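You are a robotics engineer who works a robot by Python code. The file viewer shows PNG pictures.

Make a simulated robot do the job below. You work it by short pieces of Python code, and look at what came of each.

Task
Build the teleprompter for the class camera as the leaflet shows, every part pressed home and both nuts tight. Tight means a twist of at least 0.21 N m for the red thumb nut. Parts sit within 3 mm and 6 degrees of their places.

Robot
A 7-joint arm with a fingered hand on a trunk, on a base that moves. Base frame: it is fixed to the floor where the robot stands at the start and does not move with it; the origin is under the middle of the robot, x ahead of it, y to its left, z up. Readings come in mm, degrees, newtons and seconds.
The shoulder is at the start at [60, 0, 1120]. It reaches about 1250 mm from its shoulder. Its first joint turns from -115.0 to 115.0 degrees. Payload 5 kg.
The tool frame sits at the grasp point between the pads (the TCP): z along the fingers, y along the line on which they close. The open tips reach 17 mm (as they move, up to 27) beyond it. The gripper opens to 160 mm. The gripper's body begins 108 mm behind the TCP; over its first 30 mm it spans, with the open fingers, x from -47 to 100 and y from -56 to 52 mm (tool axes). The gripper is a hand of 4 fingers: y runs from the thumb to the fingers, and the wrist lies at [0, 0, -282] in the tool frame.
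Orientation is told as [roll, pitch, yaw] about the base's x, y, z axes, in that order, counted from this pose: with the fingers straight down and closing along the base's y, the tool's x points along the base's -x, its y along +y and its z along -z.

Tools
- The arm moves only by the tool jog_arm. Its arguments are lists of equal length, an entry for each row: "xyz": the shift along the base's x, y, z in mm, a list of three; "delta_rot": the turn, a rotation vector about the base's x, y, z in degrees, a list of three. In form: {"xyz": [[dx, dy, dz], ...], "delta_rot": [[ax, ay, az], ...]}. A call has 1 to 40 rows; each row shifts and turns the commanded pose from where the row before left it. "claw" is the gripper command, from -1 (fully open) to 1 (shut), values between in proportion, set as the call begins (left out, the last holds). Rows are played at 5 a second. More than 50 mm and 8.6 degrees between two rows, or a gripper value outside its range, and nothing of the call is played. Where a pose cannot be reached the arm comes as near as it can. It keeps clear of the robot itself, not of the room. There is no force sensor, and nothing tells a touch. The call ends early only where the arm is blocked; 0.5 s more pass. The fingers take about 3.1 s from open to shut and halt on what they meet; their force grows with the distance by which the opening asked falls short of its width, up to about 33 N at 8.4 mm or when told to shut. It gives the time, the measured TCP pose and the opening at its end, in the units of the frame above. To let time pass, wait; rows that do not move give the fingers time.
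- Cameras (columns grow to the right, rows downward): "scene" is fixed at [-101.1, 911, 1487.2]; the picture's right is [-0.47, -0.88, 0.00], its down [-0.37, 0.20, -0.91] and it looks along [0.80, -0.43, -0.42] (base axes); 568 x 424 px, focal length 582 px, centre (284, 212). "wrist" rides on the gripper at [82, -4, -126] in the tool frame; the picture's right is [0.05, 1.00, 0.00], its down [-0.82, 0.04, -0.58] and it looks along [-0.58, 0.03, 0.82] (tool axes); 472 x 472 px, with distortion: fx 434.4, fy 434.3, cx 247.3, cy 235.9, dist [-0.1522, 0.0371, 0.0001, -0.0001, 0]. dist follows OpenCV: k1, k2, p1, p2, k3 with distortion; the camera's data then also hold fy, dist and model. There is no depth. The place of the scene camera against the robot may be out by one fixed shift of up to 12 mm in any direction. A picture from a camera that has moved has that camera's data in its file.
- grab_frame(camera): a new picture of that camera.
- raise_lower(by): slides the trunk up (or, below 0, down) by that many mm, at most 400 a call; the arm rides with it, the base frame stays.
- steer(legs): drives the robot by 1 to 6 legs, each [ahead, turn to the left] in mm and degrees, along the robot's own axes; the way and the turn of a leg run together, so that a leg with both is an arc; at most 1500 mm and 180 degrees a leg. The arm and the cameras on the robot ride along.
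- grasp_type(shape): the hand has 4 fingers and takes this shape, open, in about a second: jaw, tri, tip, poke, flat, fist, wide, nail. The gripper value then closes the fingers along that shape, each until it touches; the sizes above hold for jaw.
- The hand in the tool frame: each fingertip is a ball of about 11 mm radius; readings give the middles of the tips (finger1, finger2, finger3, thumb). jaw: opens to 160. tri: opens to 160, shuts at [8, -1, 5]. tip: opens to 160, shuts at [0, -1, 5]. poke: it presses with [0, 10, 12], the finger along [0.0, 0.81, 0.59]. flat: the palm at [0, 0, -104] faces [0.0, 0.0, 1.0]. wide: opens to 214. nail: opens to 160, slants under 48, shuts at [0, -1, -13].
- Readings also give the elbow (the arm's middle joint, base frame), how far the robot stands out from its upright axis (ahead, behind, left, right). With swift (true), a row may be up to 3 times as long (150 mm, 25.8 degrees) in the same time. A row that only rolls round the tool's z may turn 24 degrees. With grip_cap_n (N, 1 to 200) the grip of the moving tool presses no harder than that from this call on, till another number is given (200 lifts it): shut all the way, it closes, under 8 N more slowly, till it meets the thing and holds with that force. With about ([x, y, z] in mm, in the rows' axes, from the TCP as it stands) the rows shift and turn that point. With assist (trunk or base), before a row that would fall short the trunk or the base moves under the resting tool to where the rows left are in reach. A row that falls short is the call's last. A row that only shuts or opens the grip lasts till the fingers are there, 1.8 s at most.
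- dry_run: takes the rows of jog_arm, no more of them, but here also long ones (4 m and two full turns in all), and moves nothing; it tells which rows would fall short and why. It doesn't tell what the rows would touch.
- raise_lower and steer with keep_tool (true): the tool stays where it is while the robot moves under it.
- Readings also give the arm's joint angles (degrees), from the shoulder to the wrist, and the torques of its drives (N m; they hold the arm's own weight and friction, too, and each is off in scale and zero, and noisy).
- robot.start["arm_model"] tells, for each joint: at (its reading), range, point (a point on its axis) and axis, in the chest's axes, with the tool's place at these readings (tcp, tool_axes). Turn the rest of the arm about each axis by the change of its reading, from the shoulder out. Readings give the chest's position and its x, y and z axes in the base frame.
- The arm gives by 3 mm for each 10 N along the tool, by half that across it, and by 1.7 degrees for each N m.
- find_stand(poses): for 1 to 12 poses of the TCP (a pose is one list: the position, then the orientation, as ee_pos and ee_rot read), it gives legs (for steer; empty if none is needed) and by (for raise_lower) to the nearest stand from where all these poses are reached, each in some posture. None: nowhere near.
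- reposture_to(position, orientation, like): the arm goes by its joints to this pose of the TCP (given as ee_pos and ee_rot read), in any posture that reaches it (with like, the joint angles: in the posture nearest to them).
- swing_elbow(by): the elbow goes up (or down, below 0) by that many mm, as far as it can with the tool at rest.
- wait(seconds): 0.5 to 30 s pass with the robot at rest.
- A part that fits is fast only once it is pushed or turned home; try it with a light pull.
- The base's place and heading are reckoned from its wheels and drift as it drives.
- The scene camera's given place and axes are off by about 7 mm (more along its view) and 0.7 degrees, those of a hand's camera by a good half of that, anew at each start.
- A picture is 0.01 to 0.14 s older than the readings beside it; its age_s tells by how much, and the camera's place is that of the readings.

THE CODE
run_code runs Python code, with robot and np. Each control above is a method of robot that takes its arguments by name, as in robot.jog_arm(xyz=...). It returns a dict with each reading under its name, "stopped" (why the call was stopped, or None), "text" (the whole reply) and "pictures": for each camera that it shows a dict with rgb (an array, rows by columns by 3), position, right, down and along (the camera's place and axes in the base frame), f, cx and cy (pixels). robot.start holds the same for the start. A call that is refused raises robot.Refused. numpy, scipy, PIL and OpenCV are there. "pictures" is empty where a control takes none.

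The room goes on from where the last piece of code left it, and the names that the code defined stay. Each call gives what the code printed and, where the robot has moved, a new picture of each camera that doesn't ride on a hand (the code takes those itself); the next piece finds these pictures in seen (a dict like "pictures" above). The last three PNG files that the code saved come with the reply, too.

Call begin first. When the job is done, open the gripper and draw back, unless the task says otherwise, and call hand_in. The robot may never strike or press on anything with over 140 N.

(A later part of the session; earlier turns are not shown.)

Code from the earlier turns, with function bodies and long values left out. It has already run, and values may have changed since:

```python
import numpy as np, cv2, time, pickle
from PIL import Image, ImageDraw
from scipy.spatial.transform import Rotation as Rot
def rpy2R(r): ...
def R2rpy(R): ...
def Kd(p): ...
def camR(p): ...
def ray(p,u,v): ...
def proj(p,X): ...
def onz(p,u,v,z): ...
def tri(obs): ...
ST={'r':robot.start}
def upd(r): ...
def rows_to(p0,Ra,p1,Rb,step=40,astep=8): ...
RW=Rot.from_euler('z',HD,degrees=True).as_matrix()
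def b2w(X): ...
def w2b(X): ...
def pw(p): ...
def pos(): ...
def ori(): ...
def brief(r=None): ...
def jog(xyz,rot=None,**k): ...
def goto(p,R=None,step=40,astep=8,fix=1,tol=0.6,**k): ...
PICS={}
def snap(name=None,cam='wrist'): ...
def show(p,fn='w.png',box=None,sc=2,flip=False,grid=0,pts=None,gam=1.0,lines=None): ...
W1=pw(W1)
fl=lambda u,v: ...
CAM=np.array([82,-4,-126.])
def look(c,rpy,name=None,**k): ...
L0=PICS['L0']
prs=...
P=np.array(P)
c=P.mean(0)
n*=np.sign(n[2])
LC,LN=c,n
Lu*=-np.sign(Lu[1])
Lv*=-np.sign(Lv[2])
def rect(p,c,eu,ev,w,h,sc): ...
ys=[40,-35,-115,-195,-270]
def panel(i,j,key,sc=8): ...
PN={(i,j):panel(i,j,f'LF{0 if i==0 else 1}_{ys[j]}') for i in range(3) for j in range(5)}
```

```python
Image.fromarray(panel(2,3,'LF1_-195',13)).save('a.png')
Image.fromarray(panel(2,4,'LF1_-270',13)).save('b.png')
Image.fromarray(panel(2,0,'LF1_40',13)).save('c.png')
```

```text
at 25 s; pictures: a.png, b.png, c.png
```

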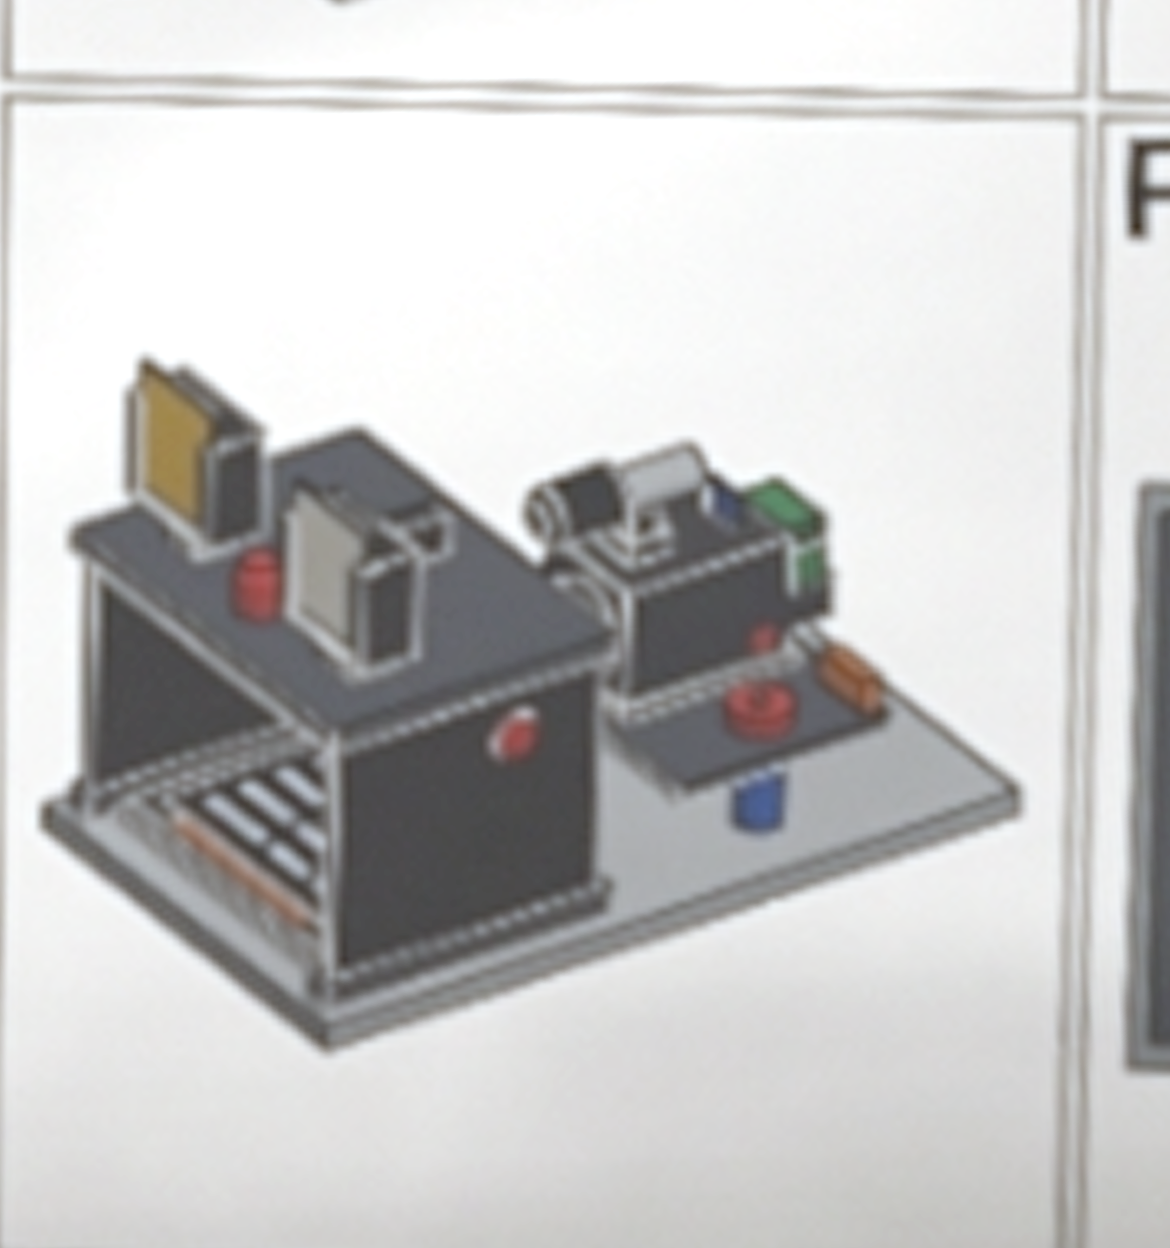

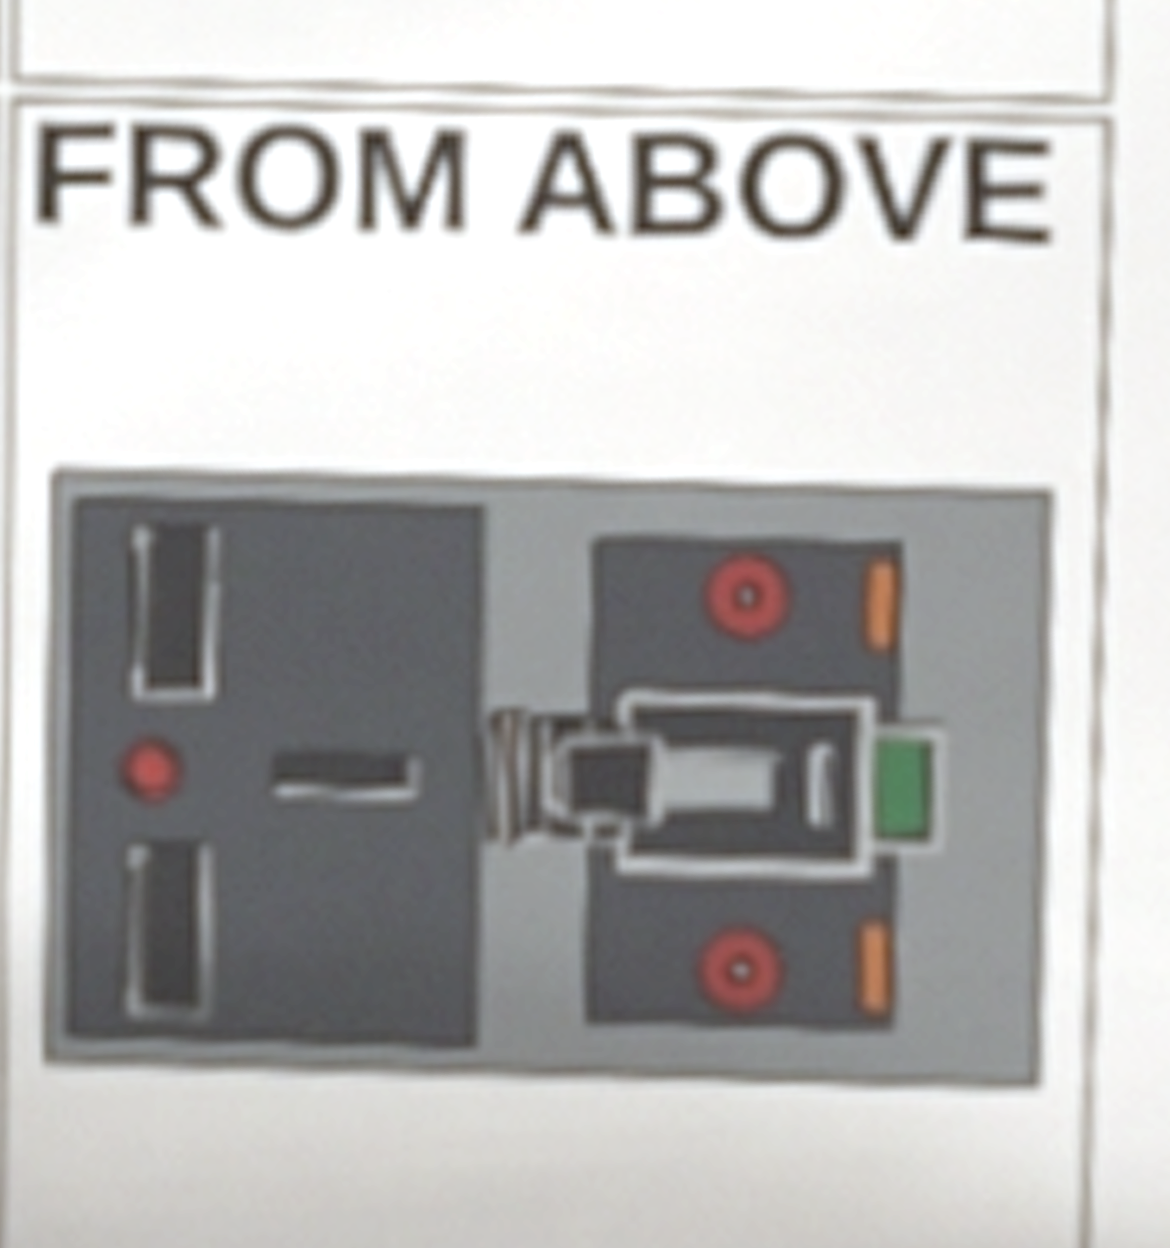

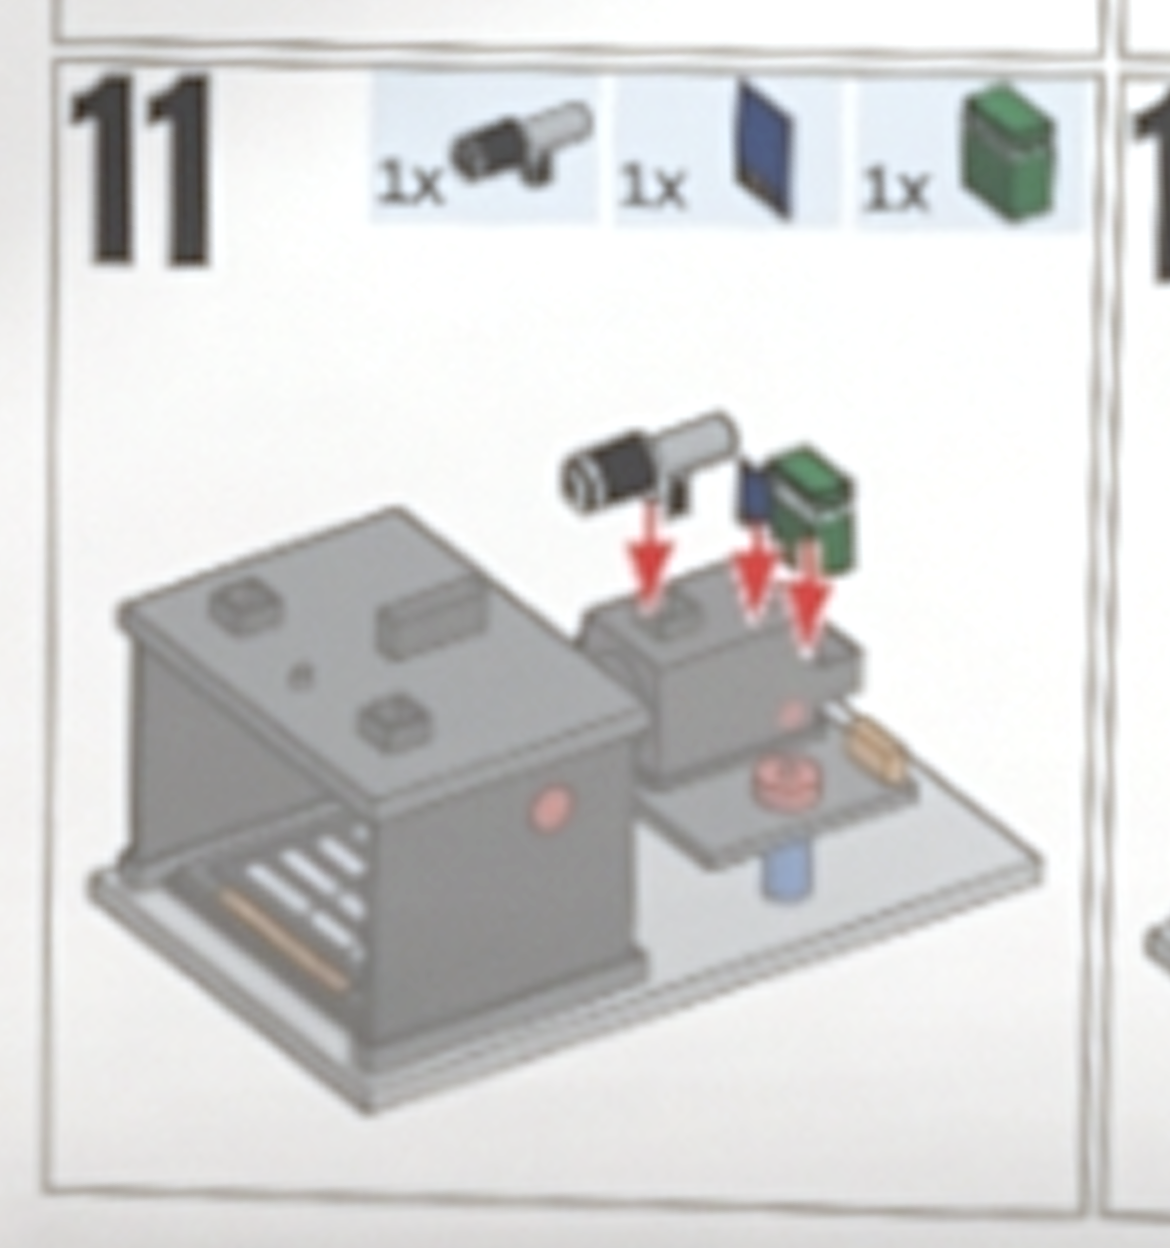

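```python
goto([780,44,1050],[0,-10,0])
for y in [420,250,60,-130,-330]:
    p=look([620,y,1150],[0,28,0],f'T{y}'); brief()
def mont(keys,fn,sc=1.6,gam=0.75):
    ims=[cv2.resize((255*(PICS[k]['rgb'][::-1,::-1]/255.)**gam).astype(np.uint8),None,fx=sc,fy=sc,interpolation=cv2.INTER_CUBIC) for k in keys]
    Image.fromarray(np.hstack(ims)).save(fn)
mont(['T420','T250'],'a.png');mont(['T60','T-130'],'b.png');mont(['T-330'],'c.png',2.5)
```

```text
t 31.1 pos [634.1 424.5 999.2] rpy [ 0.  28.3  0. ] gap 213.5 stop None
t 33.7 pos [ 635.   253.5 1001.5] rpy [-0.1 27.8 -0.1] gap 213.5 stop None
t 35.6 pos [634.3  65.4 999.9] rpy [-0.2 27.9 -0.1] gap 213.5 stop None
t 37.6 pos [ 634.3 -128.1  999.8] rpy [-0.4 28.  -0.4] gap 213.5 stop None
t 39.6 pos [ 633.4 -328.2  999.7] rpy [ 0.  27.8 -0.3] gap 213.5 stop None
at 40 s; pictures: scene, a.png, b.png, c.png
```

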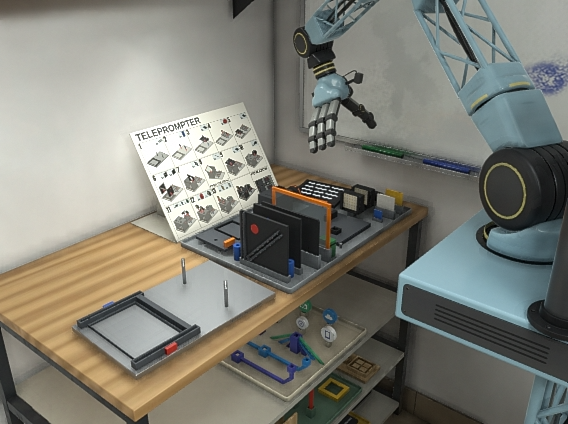

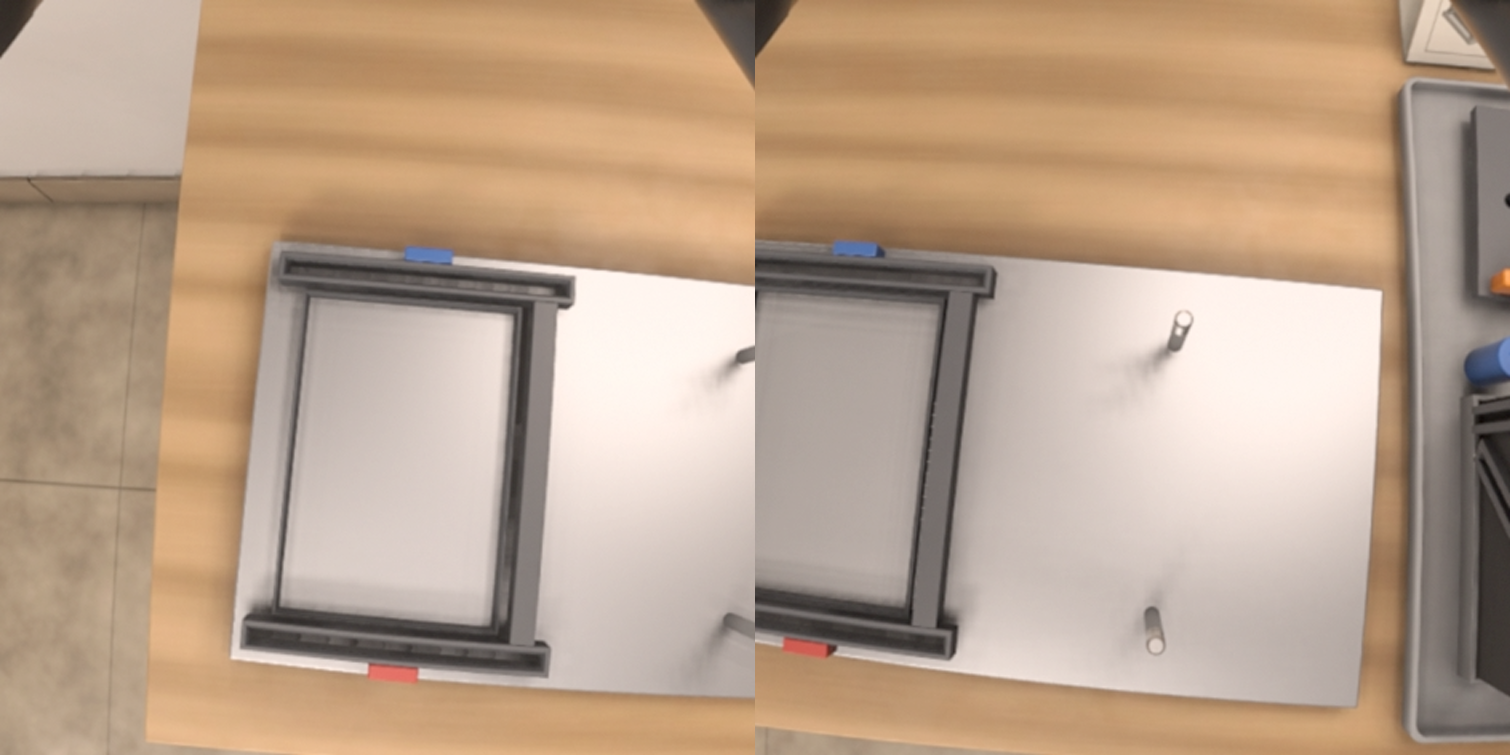

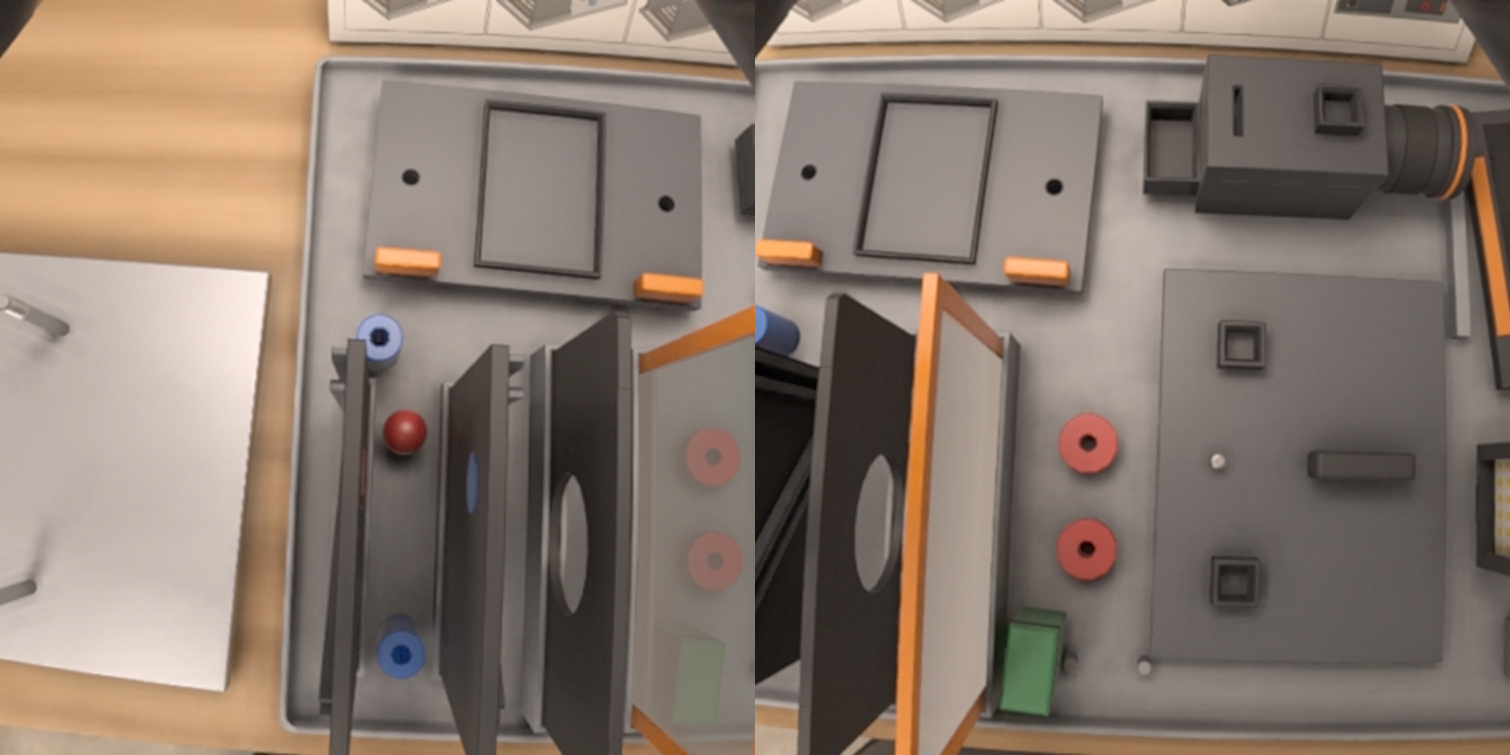

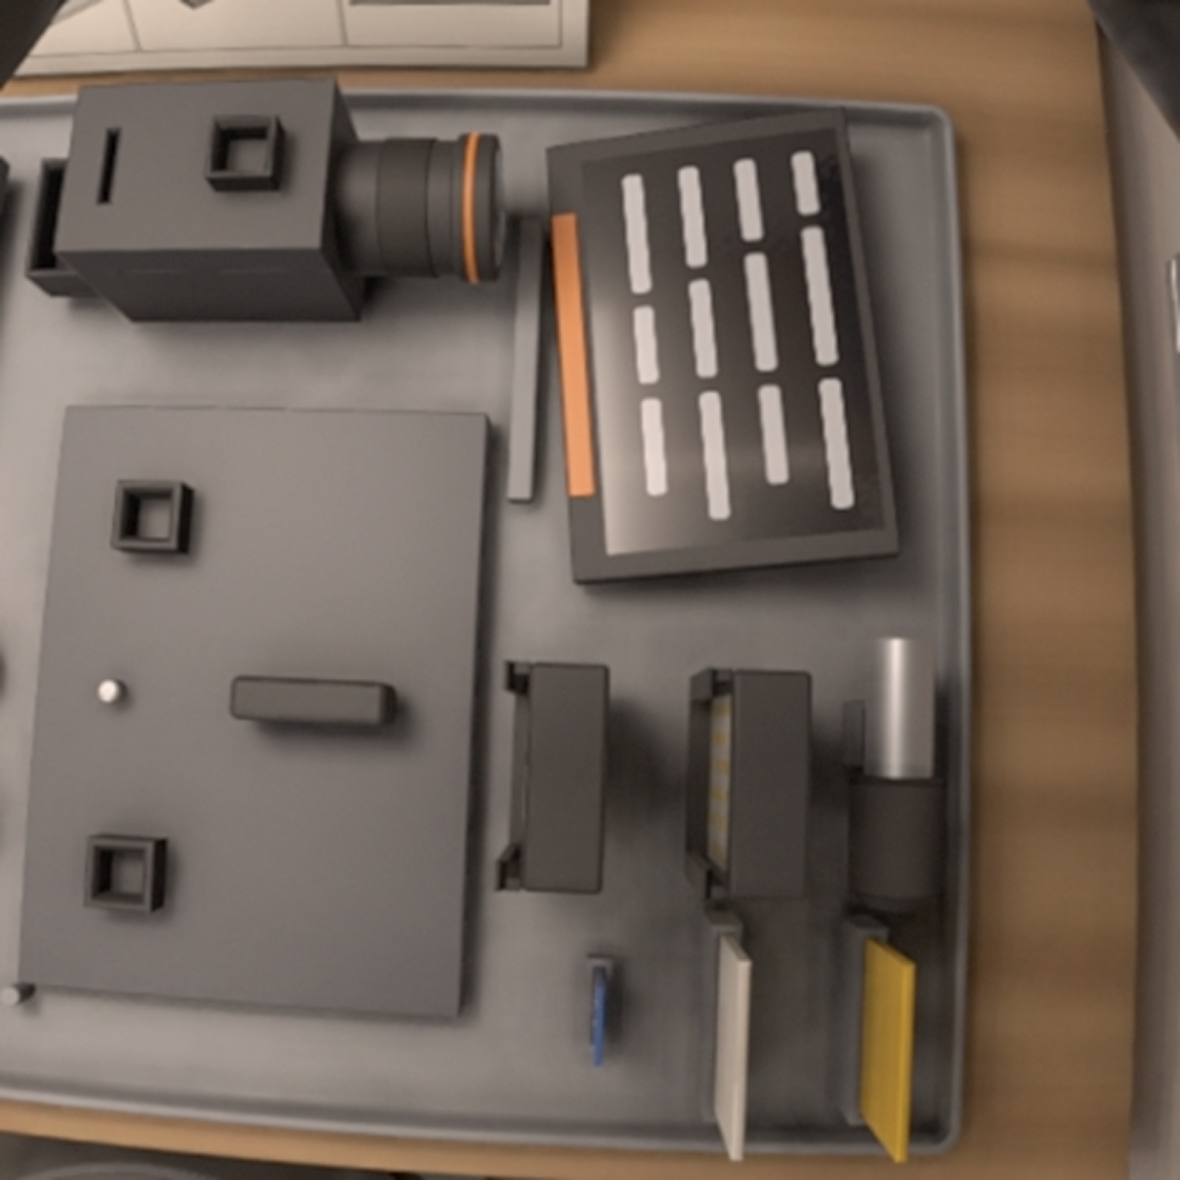

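```python
np.set_printoptions(precision=2,suppress=True,linewidth=160)
p=look([640,-115,1120],[0,0,0],'C0'); 
def gray(p): return cv2.cvtColor(p['rgb'],cv2.COLOR_RGB2GRAY)
def shift(p,q):
    a,b=gray(p),gray(q)
    pts=cv2.goodFeaturesToTrack(a,200,0.02,8)
    n,st,_=cv2.calcOpticalFlowPyrLK(a,b,pts,None,winSize=(15,15))
    return np.median((n-pts)[st[:,0]==1,0],axis=0)
for i in range(4):
    jog([[0,0,0]]); q=snap(); print('zero',pos(),R2rpy(ori()),shift(p,q), (q['position']-q['tcp'])@q['R'], ST['r']['joint angles'])
for d in ([0,10,0],[0,-10,0],[10,0,0],[-10,0,0],[0,0,10],[0,0,-10]):
    d=np.array(d); jog([d,-d]); q=snap(); print(d,pos(),R2rpy(ori()),shift(p,q),(q['position']-q['tcp'])@q['R'])
    upd(robot.wait(seconds=1));q=snap(); print('   wait',pos(),R2rpy(ori()),shift(p,q))
show(p,flip=True)
```

```text
zero [ 722.18 -111.08  994.3 ] [-0.1 -0.3  0.1] [-0.57  0.13] [  81.94   -5.24 -125.52] [16.4, 30.2, 9.1, 98.8, -5.8, 51.2, -95.2]
zero [ 722.18 -111.08  994.2 ] [-0.1 -0.3  0.1] [-0.61  0.24] [  81.81   -5.19 -125.62] [16.4, 30.2, 9.1, 98.8, -5.8, 51.2, -95.2]
zero [ 722.18 -111.08  994.2 ] [-0.1 -0.3  0.1] [-0.55  0.28] [  81.85   -5.28 -125.52] [16.4, 30.2, 9.1, 98.8, -5.8, 51.2, -95.2]
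zero [ 722.18 -111.08  994.1 ] [-0.1 -0.3  0.1] [-0.58  0.31] [  81.85   -5.28 -125.62] [16.4, 30.2, 9.1, 98.8, -5.8, 51.2, -95.2]
[ 0 10  0] [ 721.72 -109.28  996.7 ] [-0.1 -0.3  0.1] [-1.99 -0.32] [  82.87   -4.87 -124.63]
   wait [ 721.72 -109.82  996.5 ] [-0.1 -0.3  0.1] [-1.53 -0.21]
[  0 -10   0] [ 721.14 -110.45  995.7 ] [-0.1 -0.3  0.1] [-0.7  -0.96] [  82.5    -5.56 -125.42]
   wait [ 721.35 -110.21  995.6 ] [-0.1 -0.3  0.1] [-0.94 -0.97]
[10  0  0] [ 720.81 -110.75  996.6 ] [-0.1 -0.3  0.1] [-1.33 -1.09] [  82.69   -4.4  -124.53]
   wait [ 721.07 -110.63  996.2 ] [-0.1 -0.3  0.1] [-1.4  -0.74]
[-10   0   0] [ 720.85 -111.19  996.3 ] [-0.1 -0.2  0.1] [-0.71 -0.48] [  82.59   -4.42 -124.68]
   wait [ 721.07 -111.17  996.3 ] [-0.1 -0.3  0.1] [-0.77 -0.75]
[ 0  0 10] [ 720.36 -110.78  996.2 ] [-0.1 -0.3  0.1] [-1.35 -0.1 ] [  82.46   -4.39 -124.73]
   wait [ 720.44 -111.13  994.8 ] [-0.1 -0.3  0.1] [-1.34  0.03]
[  0   0 -10] [ 721.41 -109.8   995.2 ] [-0.1 -0.3  0.1] [-1.26  0.14] [  81.41   -5.24 -124.52]
   wait [ 721.22 -109.72  995.4 ] [-0.1 -0.3  0.1] [-1.34  0.22]
at 54 s; pictures: scene, w.png
```

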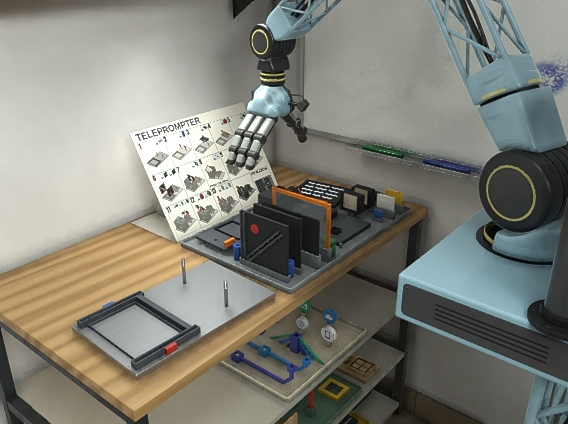

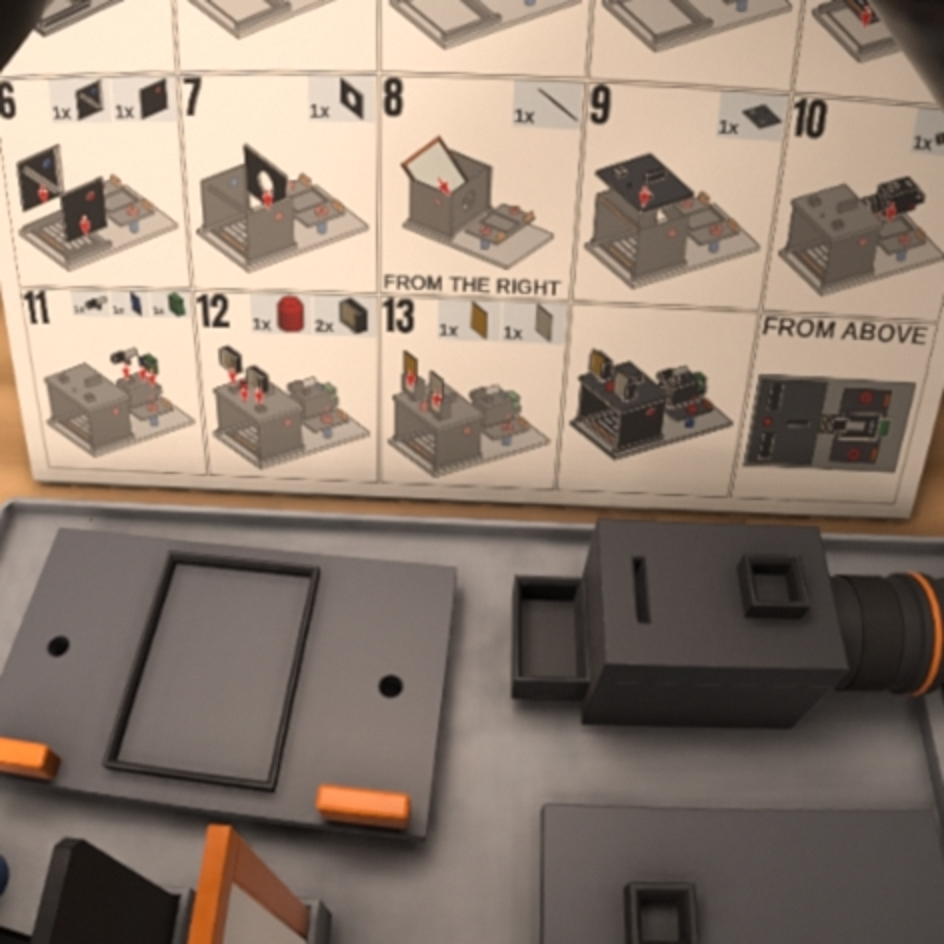

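```python
CMD={'p':pos().copy(),'R':ori().copy()}
def jog(xyz,rot=None,**k):
    xyz=np.atleast_2d(np.array(xyz,float))
    rot=np.zeros_like(xyz) if rot is None else np.atleast_2d(np.array(rot,float))
    r=upd(robot.jog_arm(xyz=(xyz@RW.T).tolist(),delta_rot=(rot@RW.T).tolist(),**k))
    for d,a in zip(xyz,rot):
        CMD['p']=CMD['p']+d; CMD['R']=Rot.from_rotvec(a,degrees=True).as_matrix()@CMD['R']
    if r['stopped']:
        print('STOPPED',r['stopped']); print(r['text']); resync()
    return r
def resync(): CMD['p']=pos().copy(); CMD['R']=ori().copy()
def err(): return pos()-CMD['p'], Rot.from_matrix(ori()@CMD['R'].T).as_rotvec(degrees=True)
def go(p=None,R=None,step=40,astep=8,settle=2,**k):
    if p is None: p=CMD['p']
    if R is None: R=CMD['R']
    R=np.array(R,float)
    if R.shape==(3,): R=rpy2R(R)
    x,a=rows_to(CMD['p'],CMD['R'],p,R,step,astep)
    x=x+[[0,0,0]]*settle; a=a+[[0,0,0]]*settle
    for i in range(0,len(x),40):
        r=jog(x[i:i+40],a[i:i+40],**k)
        if r['stopped']: return r
    return r
def snap(name=None,cam='wrist'):
    p=pw(robot.grab_frame(camera=cam)['pictures'][cam])
    p['cam']=cam; p['tcp']=pos(); p['R']=ori(); p['cp']=CMD['p'].copy(); p['cR']=CMD['R'].copy(); p['q']=ST['r']['joint angles']
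    if name: PICS[name]=p
    return p
def brief(r=None):
    r=r or ST['r']; e=err()
    print('t',r['time'],'pos',pos(),'rpy',R2rpy(ori()),'gap',r['finger_gap'],'err',e[0],e[1],r['stopped'] or '')
CAX=np.array([-0.577,0.029,0.816])
def aim(A,rpy,dist,name=None):
    R=rpy2R(rpy); c=np.array(A,float)-dist*(R@CAX); t=c-R@CAM
    r=go(t,R)
    if r['stopped']: raise Exception('stopped')
    return snap(name)
A=[880,-80,820]
cal=[([0,0,0],380),([0,0,25],380),([0,5,50],400),([15,15,70],400),([20,20,40],380),([20,0,10],400),([0,-20,0],420),([-20,-10,-10],420),([-20,15,-20],380),([0,0,-35],380),([0,10,-65],400),([-20,20,-75],400),([0,25,-30],360),([0,22,0],350)]
for i,(rpy,d) in enumerate(cal):
    R=rpy2R(rpy); print(i,np.array(A)-d*(R@CAX)-R@CAM)
```

```text
0 [ 742.74  -87.02 1004.08]
1 [ 758.57 -144.37 1004.08]
2 [ 801.77 -185.06 1032.61]
3 [ 903.44 -188.71 1043.59]
4 [ 870.6  -178.69 1027.24]
5 [ 746.6  -180.37 1005.72]
6 [655.21 -88.18 968.81]
7 [700.73  19.07 995.47]
8 [ 817.34    2.78 1024.93]
9 [ 763.54   -7.02 1004.08]
10 [ 825.89   18.06 1043.19]
11 [ 920.02    7.88 1050.29]
12 [ 839.5   -64.06 1025.17]
13 [ 828.57  -86.15 1012.91]
at 54 s; pictures: none, as the robot has not moved
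```

```python
import itertools
BOX=np.array(list(itertools.product([-50,50],[-132,132],[-167,5])))
def clr(t,R): return ((t+BOX@R.T-LC)@LN).min()
for i,(rpy,d) in enumerate(cal):
    R=rpy2R(rpy); t=np.array(A)-d*(R@CAX)-R@CAM
    while clr(t,R)<60: t[0]-=5
    t[2]=max(t[2],1010)
    r=go(t,R,settle=4)
    if r['stopped']: break
    snap(f'K{i}'); brief()
ims=[cv2.resize(PICS[f'K{i}']['rgb'],(300,300)) for i in range(14)]+[np.zeros((300,300,3),np.uint8)]
Image.fromarray(np.vstack([np.hstack(ims[i:i+5]) for i in (0,5,10)])).save('a.png')
```

```text
t 54.7 pos [ 743.19  -88.59 1008.9 ] rpy [ 0.3  0.1 -0.4] gap 213.5 err [ 0.45 -1.57 -1.1 ] [ 0.3  0.1 -0.4] 
t 56.4 pos [ 758.02 -145.   1009.  ] rpy [ 0.  -0.1 24.8] gap 213.5 err [-0.55 -0.62 -1.  ] [ 0.04 -0.09 -0.2 ] 
t 58.1 pos [ 801.51 -186.41 1033.5 ] rpy [ 0.   5.3 49.7] gap 213.5 err [-0.25 -1.35  0.89] [-0.23  0.19 -0.3 ] 
t 59.8 pos [ 789.09 -188.63 1043.6 ] rpy [15.3 15.2 70.1] gap 213.5 err [0.65 0.08 0.01] [-0.09  0.34  0.02] 
t 61.7 pos [ 800.65 -178.09 1027.7 ] rpy [20.  20.3 40. ] gap 213.5 err [0.06 0.6  0.46] [-0.19  0.23  0.  ] 
t 63.6 pos [ 745.9  -181.84 1009.6 ] rpy [20.1  0.1  9.9] gap 213.5 err [-0.7  -1.46 -0.4 ] [ 0.08  0.12 -0.1 ] 
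t 65.4 pos [ 654.5   -87.75 1009.2 ] rpy [  0.6 -19.7  -0.1] gap 213.4 err [-0.71  0.43 -0.8 ] [0.56 0.3  0.1 ] 
t 67.2 pos [ 701.71   21.09 1009.  ] rpy [-20.   -9.8 -10.2] gap 213.4 err [ 0.98  2.02 -1.  ] [ 0.04  0.2  -0.2 ] 
t 69.0 pos [ 817.35    3.92 1024.5 ] rpy [-19.8  15.3 -20. ] gap 213.4 err [ 0.    1.14 -0.43] [ 0.28  0.22 -0.05] 
t 70.7 pos [ 764.72   -7.69 1010.4 ] rpy [  0.2  -0.1 -35.3] gap 213.4 err [ 1.18 -0.66  0.4 ] [ 0.11 -0.2  -0.3 ] 
t 72.4 pos [ 796.72   18.57 1044.1 ] rpy [ -0.1  10.2 -65. ] gap 213.4 err [0.83 0.51 0.91] [0.14 0.17 0.02] 
t 73.9 pos [ 785.45    7.69 1049.9 ] rpy [-19.9  20.2 -75.2] gap 213.4 err [ 0.43 -0.19 -0.39] [ 0.22 -0.04 -0.23] 
t 76.0 pos [ 813.26  -63.63 1024.2 ] rpy [ -0.1  25.5 -30.2] gap 213.4 err [-1.25  0.43 -0.97] [ 0.17  0.48 -0.16] 
t 77.7 pos [ 829.09  -86.16 1012.2 ] rpy [ 0.2 22.1 -0.2] gap 213.4 err [ 0.52 -0.01 -0.71] [ 0.19  0.1  -0.28]
at 78 s; pictures: scene, a.png
```

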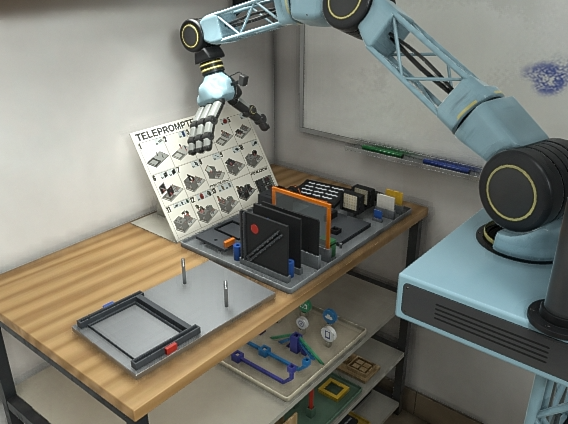

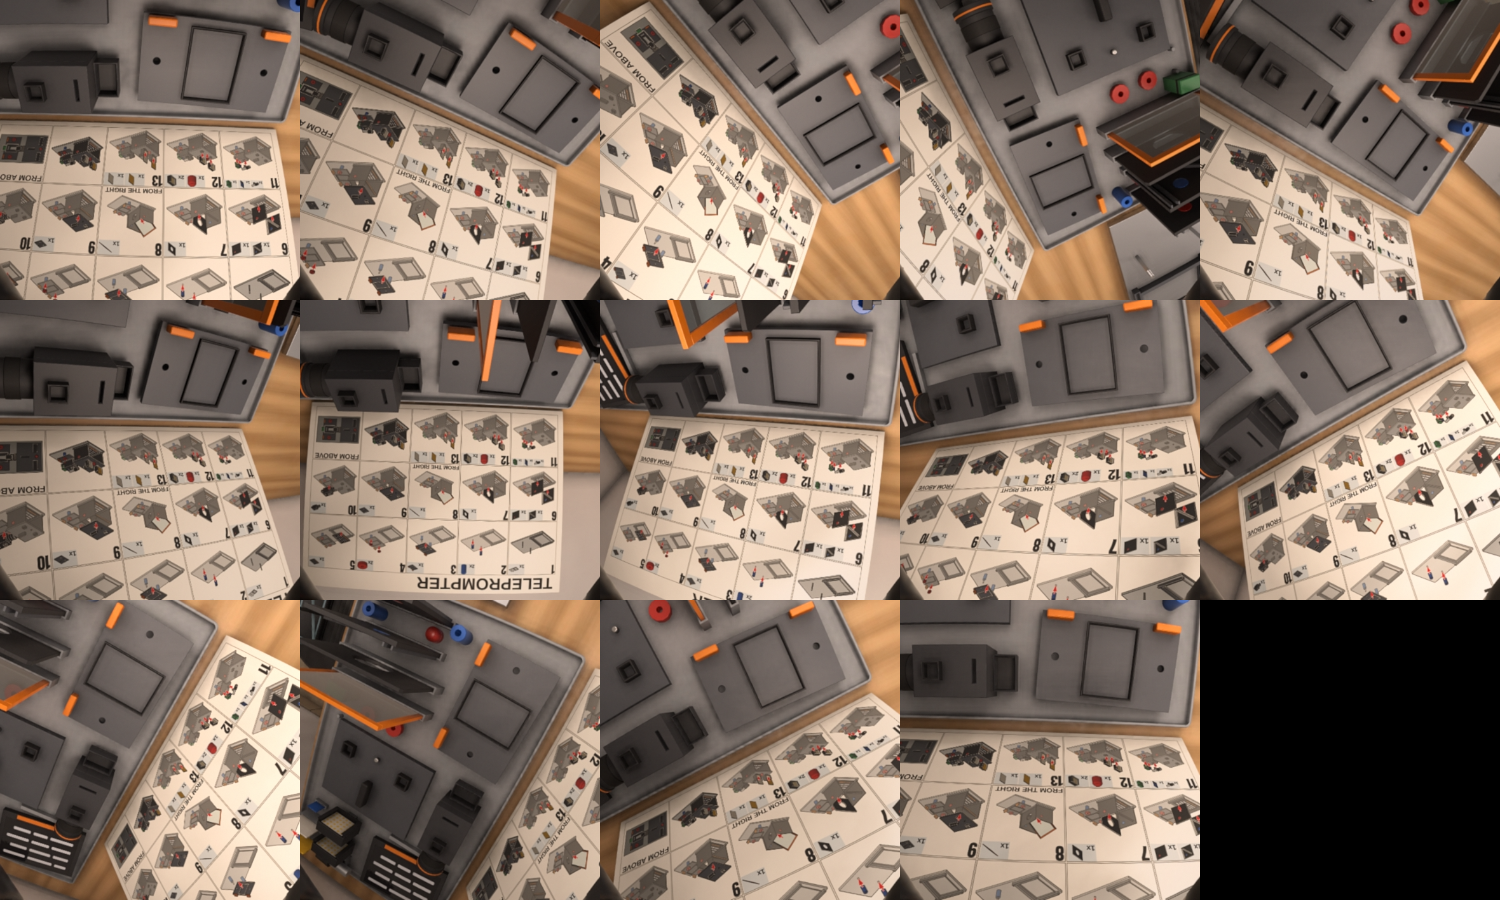

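```python
from scipy.optimize import least_squares
from scipy.sparse import lil_matrix
cL=np.array([935,-115,903.]); cL=cL-LN*((cL-LC)@LN); sc=1.5; Wd,Hd=420,300
def rg(p):
    im=rect(p,cL,Lu,Lv,Wd,Hd,sc); g=cv2.cvtColor(im,cv2.COLOR_RGB2GRAY).astype(np.float32)
    m=cv2.erode((g>3).astype(np.uint8),np.ones((5,5)))
    return cv2.GaussianBlur(g,(0,0),0.8)/(cv2.GaussianBlur(g,(0,0),15)+5),m
ref,mref=rg(PICS['K6'])
fp=cv2.goodFeaturesToTrack(ref,160,0.05,14,blockSize=7)[:,0].round().astype(int)
fp=np.array([q for q in fp if 30<q[0]<Wd*sc-30 and 30<q[1]<Hd*sc-30])
keys=[f'K{i}' for i in range(14)]+['L0','C0']+[k for k in PICS if k.startswith('LF')]
obs=[]
for ki,k in enumerate(keys):
    g,m=rg(PICS[k]); n=0
    for j,(a,b) in enumerate(fp):
        if m[b-22:b+23,a-22:a+23].min()==0: continue
        res=cv2.matchTemplate(g[b-22:b+23,a-22:a+23],ref[b-12:b+13,a-12:a+13],cv2.TM_CCOEFF_NORMED)
        _,mx,_,(x,y)=cv2.minMaxLoc(res)
        if mx<0.85 or x in(0,20) or y in (0,20): continue
        dx=.5*(res[y,x-1]-res[y,x+1])/(res[y,x-1]-2*mx+res[y,x+1]); dy=.5*(res[y-1,x]-res[y+1,x])/(res[y-1,x]-2*mx+res[y+1,x])
        X=cL+Lu*(a+x-10+dx-Wd*sc/2)/sc+Lv*(b+y-10+dy-Hd*sc/2)/sc
        obs.append((ki,j,*proj(PICS[k],X)[0])); n+=1
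    print(k,n,end='; ')
obs=np.array(obs); oi=obs[:,0].astype(int); oj=obs[:,1].astype(int)
# nominal mount
Ms=[PICS[k]['R'].T@camR(PICS[k]) for k in keys]; M0=Rot.from_matrix(Ms).mean().as_matrix()
T0=np.mean([(PICS[k]['position']-PICS[k]['tcp'])@PICS[k]['R'] for k in keys],0); print(M0,T0)
K,D=Kd(PICS['K0'])
def pr(Y,f=1):
    x=Y[:,0]/Y[:,2];y=Y[:,1]/Y[:,2];r2=x*x+y*y;g=1+D[0]*r2+D[1]*r2*r2
    xd=x*g+2*D[2]*x*y+D[3]*(r2+2*x*x); yd=y*g+D[2]*(r2+2*y*y)+2*D[3]*x*y
    return np.c_[K[0,0]*f*xd+K[0,2],K[1,1]*f*yd+K[1,2]]
nk=len(keys);nf=len(fp)
P0=np.array([PICS[k]['tcp'] for k in keys]);Rr=np.array([PICS[k]['R'] for k in keys])
Pc=np.array([PICS[k]['position'] for k in keys]);Rc=np.array([camR(PICS[k]) for k in keys])
P1=Pc-np.einsum('nij,j->ni',Rc@M0.T,T0); R1=Rc@M0.T
Pm=(P0+P1)/2; Rm=np.array([Rot.from_matrix([a,b]).mean().as_matrix() for a,b in zip(Rr,R1)])
ab0=(fp-np.array([Wd,Hd])*sc/2)/sc
def unpack(x): return x[:3],x[3:6],x[6:9],x[9],x[10:10+6*nk].reshape(nk,6),x[10+6*nk:].reshape(nf,2)
def resid(x):
    dt,dr,pl,df,dp,dab=unpack(x)
    ab=ab0+dab; X=cL+ab[:,:1]*Lu+ab[:,1:]*Lv+(pl[0]+pl[1]*ab[:,:1]/100+pl[2]*ab[:,1:]/100)*LN
    Rt=Rot.from_rotvec(dp[:,3:],degrees=True).as_matrix()@Rm; Pt=Pm+dp[:,:3]
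    C=Pt+Rt@(T0+dt); RC=Rt@Rot.from_rotvec(dr,degrees=True).as_matrix()@M0
    Y=np.einsum('ni,nij->nj',X[oj]-C[oi],RC[oi])
    return np.r_[((pr(Y,1+df/100)-obs[:,2:])/0.2).ravel(),(dp/[.5,.5,.5,.12,.12,.12]).ravel(),dt/4,dr/.5,df/.3,dab.ravel()/20]
sol=least_squares(resid,np.zeros(10+6*nk+2*nf),loss='soft_l1',f_scale=2,max_nfev=25)
dt,dr,pl,df,dp,dab=unpack(sol.x); cov=np.linalg.inv(sol.jac.T@sol.jac)
print('dt',dt,'dr',dr,'pl',pl,'df',df,'sd',np.sqrt(np.diag(cov))[:10],'rms px',np.sqrt(np.mean(sol.fun[:2*len(obs)]**2))*.2)
Pt=Pm+dp[:,:3]; Rt=Rot.from_rotvec(dp[:,3:],degrees=True).as_matrix()@Rm
def cmpp(P,R,n=14):
    a=(P-Pt)[:n]; b=Rot.from_matrix((R@Rt.transpose(0,2,1))[:n]).as_rotvec(degrees=True); print(a.mean(0),a.std(0),b.mean(0),b.std(0))
cmpp(P0,Rr);cmpp(P1,R1)
cmpp(np.array([PICS[k].get('cp',PICS[k]['tcp']) for k in keys]),np.array([PICS[k].get('cR',PICS[k]['R']) for k in keys]))
```

```text
K0 98; K1 91; K2 75; K3 23; K4 59; K5 96; K6 125; K7 106; K8 80; K9 98; K10 72; K11 42; K12 78; K13 81; L0 124; C0 100; LF0_40 26; LF0_-35 44; LF0_-115 45; LF0_-195 40; LF0_-270 17; LF1_-270 32; LF1_-195 49; LF1_-115 56; LF1_-35 58; LF1_40 34; [[ 0.05 -0.82 -0.58]
 [ 1.    0.04  0.03]
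 [ 0.   -0.58  0.82]] [  82.     -5.37 -125.08]
dt [-1.85 -0.45  2.09] dr [ 0.03  0.11 -0.01] pl [ 0.37  2.62 -1.42] df -0.06524814728994975 sd [0.59 0.8  0.69 0.05 0.06 0.06 0.57 0.1  0.1  0.08] rms px 0.10707926475055732
[0.16 1.4  0.24] [3.08 1.97 1.52] [ 0.01 -0.05  0.04] [0.13 0.23 0.06]
[-0.2   1.19  0.15] [2.63 1.94 1.41] [ 0.02 -0.04  0.02] [0.12 0.25 0.06]
[0.04 1.45 0.53] [3.23 2.17 1.62] [-0.1  -0.21  0.19] [0.19 0.29 0.14]
at 78 s; pictures: none, as the robot has not moved
```

```python
print(sol.status,sol.nfev,sol.cost)
sol=least_squares(resid,sol.x,x_scale='jac',max_nfev=30)
print(sol.status,sol.nfev,sol.cost)
dt,dr,pl,df,dp,dab=unpack(sol.x); cov=np.linalg.inv(sol.jac.T@sol.jac)
print('dt',dt,'dr',dr,'pl',pl,'df',df,'sd',np.sqrt(np.diag(cov))[:10],'rms px',np.sqrt(np.mean(sol.fun[:2*len(obs)]**2))*.2)
for k,d in zip(keys,dp): print(k,d,PICS[k]['tcp'],R2rpy(PICS[k]['R']),PICS[k].get('q'))
```

```text
0 25 737.554785274646
2 5 471.4779723617572
dt [-4.88  4.22  1.56] dr [-0.03 -0.06 -0.25] pl [ 1.69  2.17 -1.7 ] df 0.0137512818494528 sd [0.29 0.28 0.36 0.04 0.05 0.05 0.26 0.08 0.08 0.08] rms px 0.09927645273660822
K0 [-0.47  0.58  0.17  0.04 -0.04  0.04] [ 743.19  -88.59 1008.9 ] [ 0.3  0.1 -0.4] [14.7, 31.2, 9.8, 95.0, -5.8, 54.5, -92.8]
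K1 [ 0.2   0.42  0.16 -0.06  0.06 -0.03] [ 758.02 -145.   1009.  ] [ 0.  -0.1 24.8] [22.3, 34.2, 15.0, 90.4, -10.0, 56.7, -119.1]
K2 [ 0.33  0.13 -0.31 -0.04  0.04  0.06] [ 801.51 -186.41 1033.5 ] [ 0.   5.3 49.7] [23.7, 40.2, 18.4, 77.5, -17.6, 67.6, -141.8]
K3 [ 0.42 -0.16 -0.5  -0.04 -0.08 -0.  ] [ 789.09 -188.63 1043.6 ] [15.3 15.2 70.1] [20.1, 47.9, 19.0, 64.3, -24.0, 89.4, -158.5]
K4 [-0.39 -0.28  0.19  0.04 -0.01  0.04] [ 800.65 -178.09 1027.7 ] [20.  20.3 40. ] [18.5, 57.4, 14.8, 48.8, -13.1, 103.2, -133.6]
K5 [-0.31 -0.29  0.41  0.01  0.04 -0.  ] [ 745.9  -181.84 1009.6 ] [20.1  0.1  9.9] [32.6, 39.8, 17.1, 83.3, 7.2, 68.3, -121.6]
K6 [ 0.56  0.18  0.41 -0.05 -0.08 -0.03] [ 654.5   -87.75 1009.2 ] [  0.6 -19.7  -0.1] [26.5, 16.0, 18.3, 123.0, -3.2, 22.4, -97.1]
K7 [-0.26  0.2  -0.05  0.04 -0.06 -0.01] [ 701.71   21.09 1009.  ] [-20.   -9.8 -10.2] [-0.1, 26.7, 13.8, 106.3, -36.4, 52.8, -41.9]
K8 [ 0.37  0.11  0.12 -0.07 -0.11  0.  ] [ 817.35    3.92 1024.5 ] [-19.8  15.3 -20. ] [2.9, 51.6, 15.3, 59.6, -22.1, 93.2, -60.2]
K9 [-0.03  0.2  -0.05  0.01 -0.    0.04] [ 764.72   -7.69 1010.4 ] [  0.2  -0.1 -35.3] [14.1, 33.5, 18.7, 92.5, -12.1, 55.9, -46.3]
K10 [ 0.37 -0.37 -0.63  0.01 -0.06 -0.02] [ 796.72   18.57 1044.1 ] [ -0.1  10.2 -65. ] [12.2, 37.5, 15.6, 80.9, -0.2, 67.0, -24.3]
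K11 [ 0.04 -0.18  0.16  0.01 -0.02 -0.05] [ 785.45    7.69 1049.9 ] [-19.9  20.2 -75.2] [11.2, 48.7, 14.3, 62.7, 2.7, 94.3, -18.2]
K12 [ 0.47 -0.43  0.09  0.02 -0.08 -0.05] [ 813.26  -63.63 1024.2 ] [ -0.1  25.5 -30.2] [18.4, 53.9, 22.0, 56.9, -5.8, 94.2, -60.6]
K13 [-0.7   0.28 -0.58  0.01  0.02  0.01] [ 829.09  -86.16 1012.2 ] [ 0.2 22.1 -0.2] [15.9, 56.2, 23.5, 53.7, -18.6, 95.6, -86.3]
L0 [ 0.16 -0.07  0.3   0.02 -0.02  0.06] [ 751.83 -103.28 1023.9 ] [ -0.1 -22.4  -0.3] None
C0 [-0.51  0.38  0.04  0.03  0.05  0.03] [ 721.98 -111.32  994.5 ] [-0.1 -0.3  0.1] None
LF0_40 [-0.13 -0.44  0.02  0.03 -0.01  0.05] [909.67  44.3  977.9 ] [  0.2 -22.    0.1] None
LF0_-35 [ 0.5   0.01  0.22 -0.04  0.06 -0.11] [913.25 -30.97 978.1 ] [ -0.1 -22.3  -0.2] None
LF0_-115 [-0.12  0.62  0.17 -0.01  0.03  0.09] [ 914.79 -111.34  979.4 ] [ -0.2 -22.2   0.2] None
LF0_-195 [ 0.25 -0.62 -0.26 -0.01  0.11 -0.08] [ 916.08 -189.89  981.9 ] [ -0.2 -22.1   0.2] None
LF0_-270 [ 0.02  0.25 -0.09  0.03  0.03  0.03] [ 919.18 -266.37  980.5 ] [ -0.2 -21.9  -0.1] None
LF1_-270 [ 0.19  0.5  -0.45 -0.05 -0.02 -0.01] [ 861.11 -267.38  882.  ] [  0.2 -17.7   0.2] None
LF1_-195 [-0.08 -1.13 -0.07 -0.02 -0.02 -0.04] [ 858.16 -188.92  884.3 ] [  0.3 -17.7   0.1] None
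LF1_-115 [ 0.19 -0.56 -0.48 -0.04  0.03  0.04] [ 856.58 -108.42  884.9 ] [ -0.  -18.    0.2] None
LF1_-35 [-0.55 -0.26 -0.17 -0.06  0.01 -0.07] [855.15 -30.46 883.8 ] [ -0.  -18.1   0.2] None
LF1_40 [-0.66  0.41  0.9   0.   -0.09  0.  ] [850.78  43.94 881.9 ] [  0.  -18.1  -0. ] None
at 78 s; pictures: none, as the robot has not moved
```

```python
Pt=Pm+dp[:,:3]; Rt=Rot.from_rotvec(dp[:,3:],degrees=True).as_matrix()@Rm
cmpp(P0,Rr);cmpp(P1,R1)
cmpp(np.array([PICS[k].get('cp',PICS[k]['tcp']) for k in keys]),np.array([PICS[k].get('cR',PICS[k]['R']) for k in keys]))
TC=T0+dt; MC=Rot.from_rotvec(dr,degrees=True).as_matrix()@M0; print(TC)
def setpose(p,P,R):
    p['P']=np.array(P,float);p['Rt']=R; p['position']=P+R@TC; RC=R@MC; p['right'],p['down'],p['along']=RC.T
def fixpic(p):
    if 'P' in p: return p
    Rc=camR(p); Ra=Rc@M0.T; Pa=p['position']-Ra@T0
    p['raw']=(Pa,Ra)
    P=(Pa+p['tcp'])/2; R=Rot.from_matrix([Ra,p['R']]).mean(weights=[.7,.3]).as_matrix()
    setpose(p,P,R); return p
for k in PICS: fixpic(PICS[k])
for i,k in enumerate(keys): setpose(PICS[k],Pt[i],Rt[i])
_snap=snap
def snap(name=None,cam='wrist'):
    p=_snap(name,cam)
    return fixpic(p) if cam=='wrist' else p
CAM=TC; CAX=MC[:,2]
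def ortho(p,cx,cy,z,w,h,sc,fn=None,gam=0.7,grid=10,pts=None,ang=0):
    """top view: up=+x, right=-y ; w along y, h along x"""
    im=rect(p,[cx,cy,z],np.array([0,-1.,0]),np.array([-1.,0,0]),w,h,sc)
    im=(255*(im/255.)**gam).astype(np.uint8); I=Image.fromarray(im); d=ImageDraw.Draw(I)
    U=lambda y:(cy-y)*sc+w*sc/2; V=lambda x:(cx-x)*sc+h*sc/2
    if grid:
        for y in np.arange(np.ceil((cy-w/2)/grid)*grid,cy+w/2,grid):
            d.line([U(y),0,U(y),7],fill=(255,255,0)); d.text((U(y)-8,8),str(int(y)),fill=(255,255,0))
        for x in np.arange(np.ceil((cx-h/2)/grid)*grid,cx+h/2,grid):
            d.line([0,V(x),7,V(x)],fill=(255,255,0)); d.text((9,V(x)-5),str(int(x)),fill=(255,255,0))
    if pts is not None:
        for q in pts:
            a,b=U(q[1]),V(q[0]); d.line([a-5,b,a+5,b],fill=(0,255,0)); d.line([a,b-5,a,b+5],fill=(0,255,0))
    if fn: I.save(fn)
    return np.array(I)
f16=lambda u,v,k=0:(471-((u-755*k)+.5)/1.6+.5,471-(v+.5)/1.6+.5)
A_,B_,C_,D_=[PICS[k] for k in('T420','T250','T60','T-130')]
print('plate corner far right',tri([(B_,*f16(1382,291,1)),(C_,*f16(269,273))]))
print('plate corner near right',tri([(B_,*f16(1357,706,1)),(C_,*f16(225,689))]))
print('stud far top',tri([(B_,*f16(1184,319,1)),(C_,*f16(3,302))]))
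print('blue tab',tri([(A_,*f16(406,248)),(B_,*f16(835,242,1))]))
print('hole',tri([(C_,*f16(411,177)),(D_,*f16(809,172,1))]))
print('hole',tri([(C_,*f16(666,203)),(D_,*f16(1054,186,1))]))
print('nut',tri([(C_,*f16(713,456)),(D_,*f16(1088,442,1))]))
print('nut',tri([(C_,*f16(715,561)),(D_,*f16(1087,548,1))]))
print('glass',tri([(PICS['C0'],*fl(220,828)),(D_,*f16(931,274,1))]))
```

```text
[0.14 0.08 0.07] [0.68 0.62 0.56] [-0.    0.02  0.01] [0.06 0.08 0.05]
[-0.23 -0.13 -0.02] [0.71 0.55 0.58] [ 0.01  0.03 -0.01] [0.05 0.05 0.04]
[0.02 0.12 0.37] [0.6  0.68 0.47] [-0.12 -0.13  0.16] [0.18 0.11 0.14]
[  77.12   -1.14 -123.52]
plate corner far right (array([721.93, 124.67, 794.7 ]), array([0.24, 0.24]))
plate corner near right (array([509.03, 134.03, 794.8 ]), array([0.2, 0.2]))
stud far top (array([687.52, 233.46, 858.65]), array([0.4, 0.4]))
blue tab (array([732.95, 413.83, 806.96]), array([0.93, 0.93]))
hole (array([774.22,  52.65, 801.75]), array([0.69, 0.69]))
hole (array([767.85, -83.42, 802.07]), array([0.69, 0.69]))
nut (array([ 635.61, -107.93,  798.34]), array([0.63, 0.63]))
nut (array([ 582.85, -109.96,  797.75]), array([0.23, 0.23]))
glass (array([682.36, -62.02, 931.3 ]), array([0.12, 0.12]))
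at 78 s; pictures: none, as the robot has not moved
```

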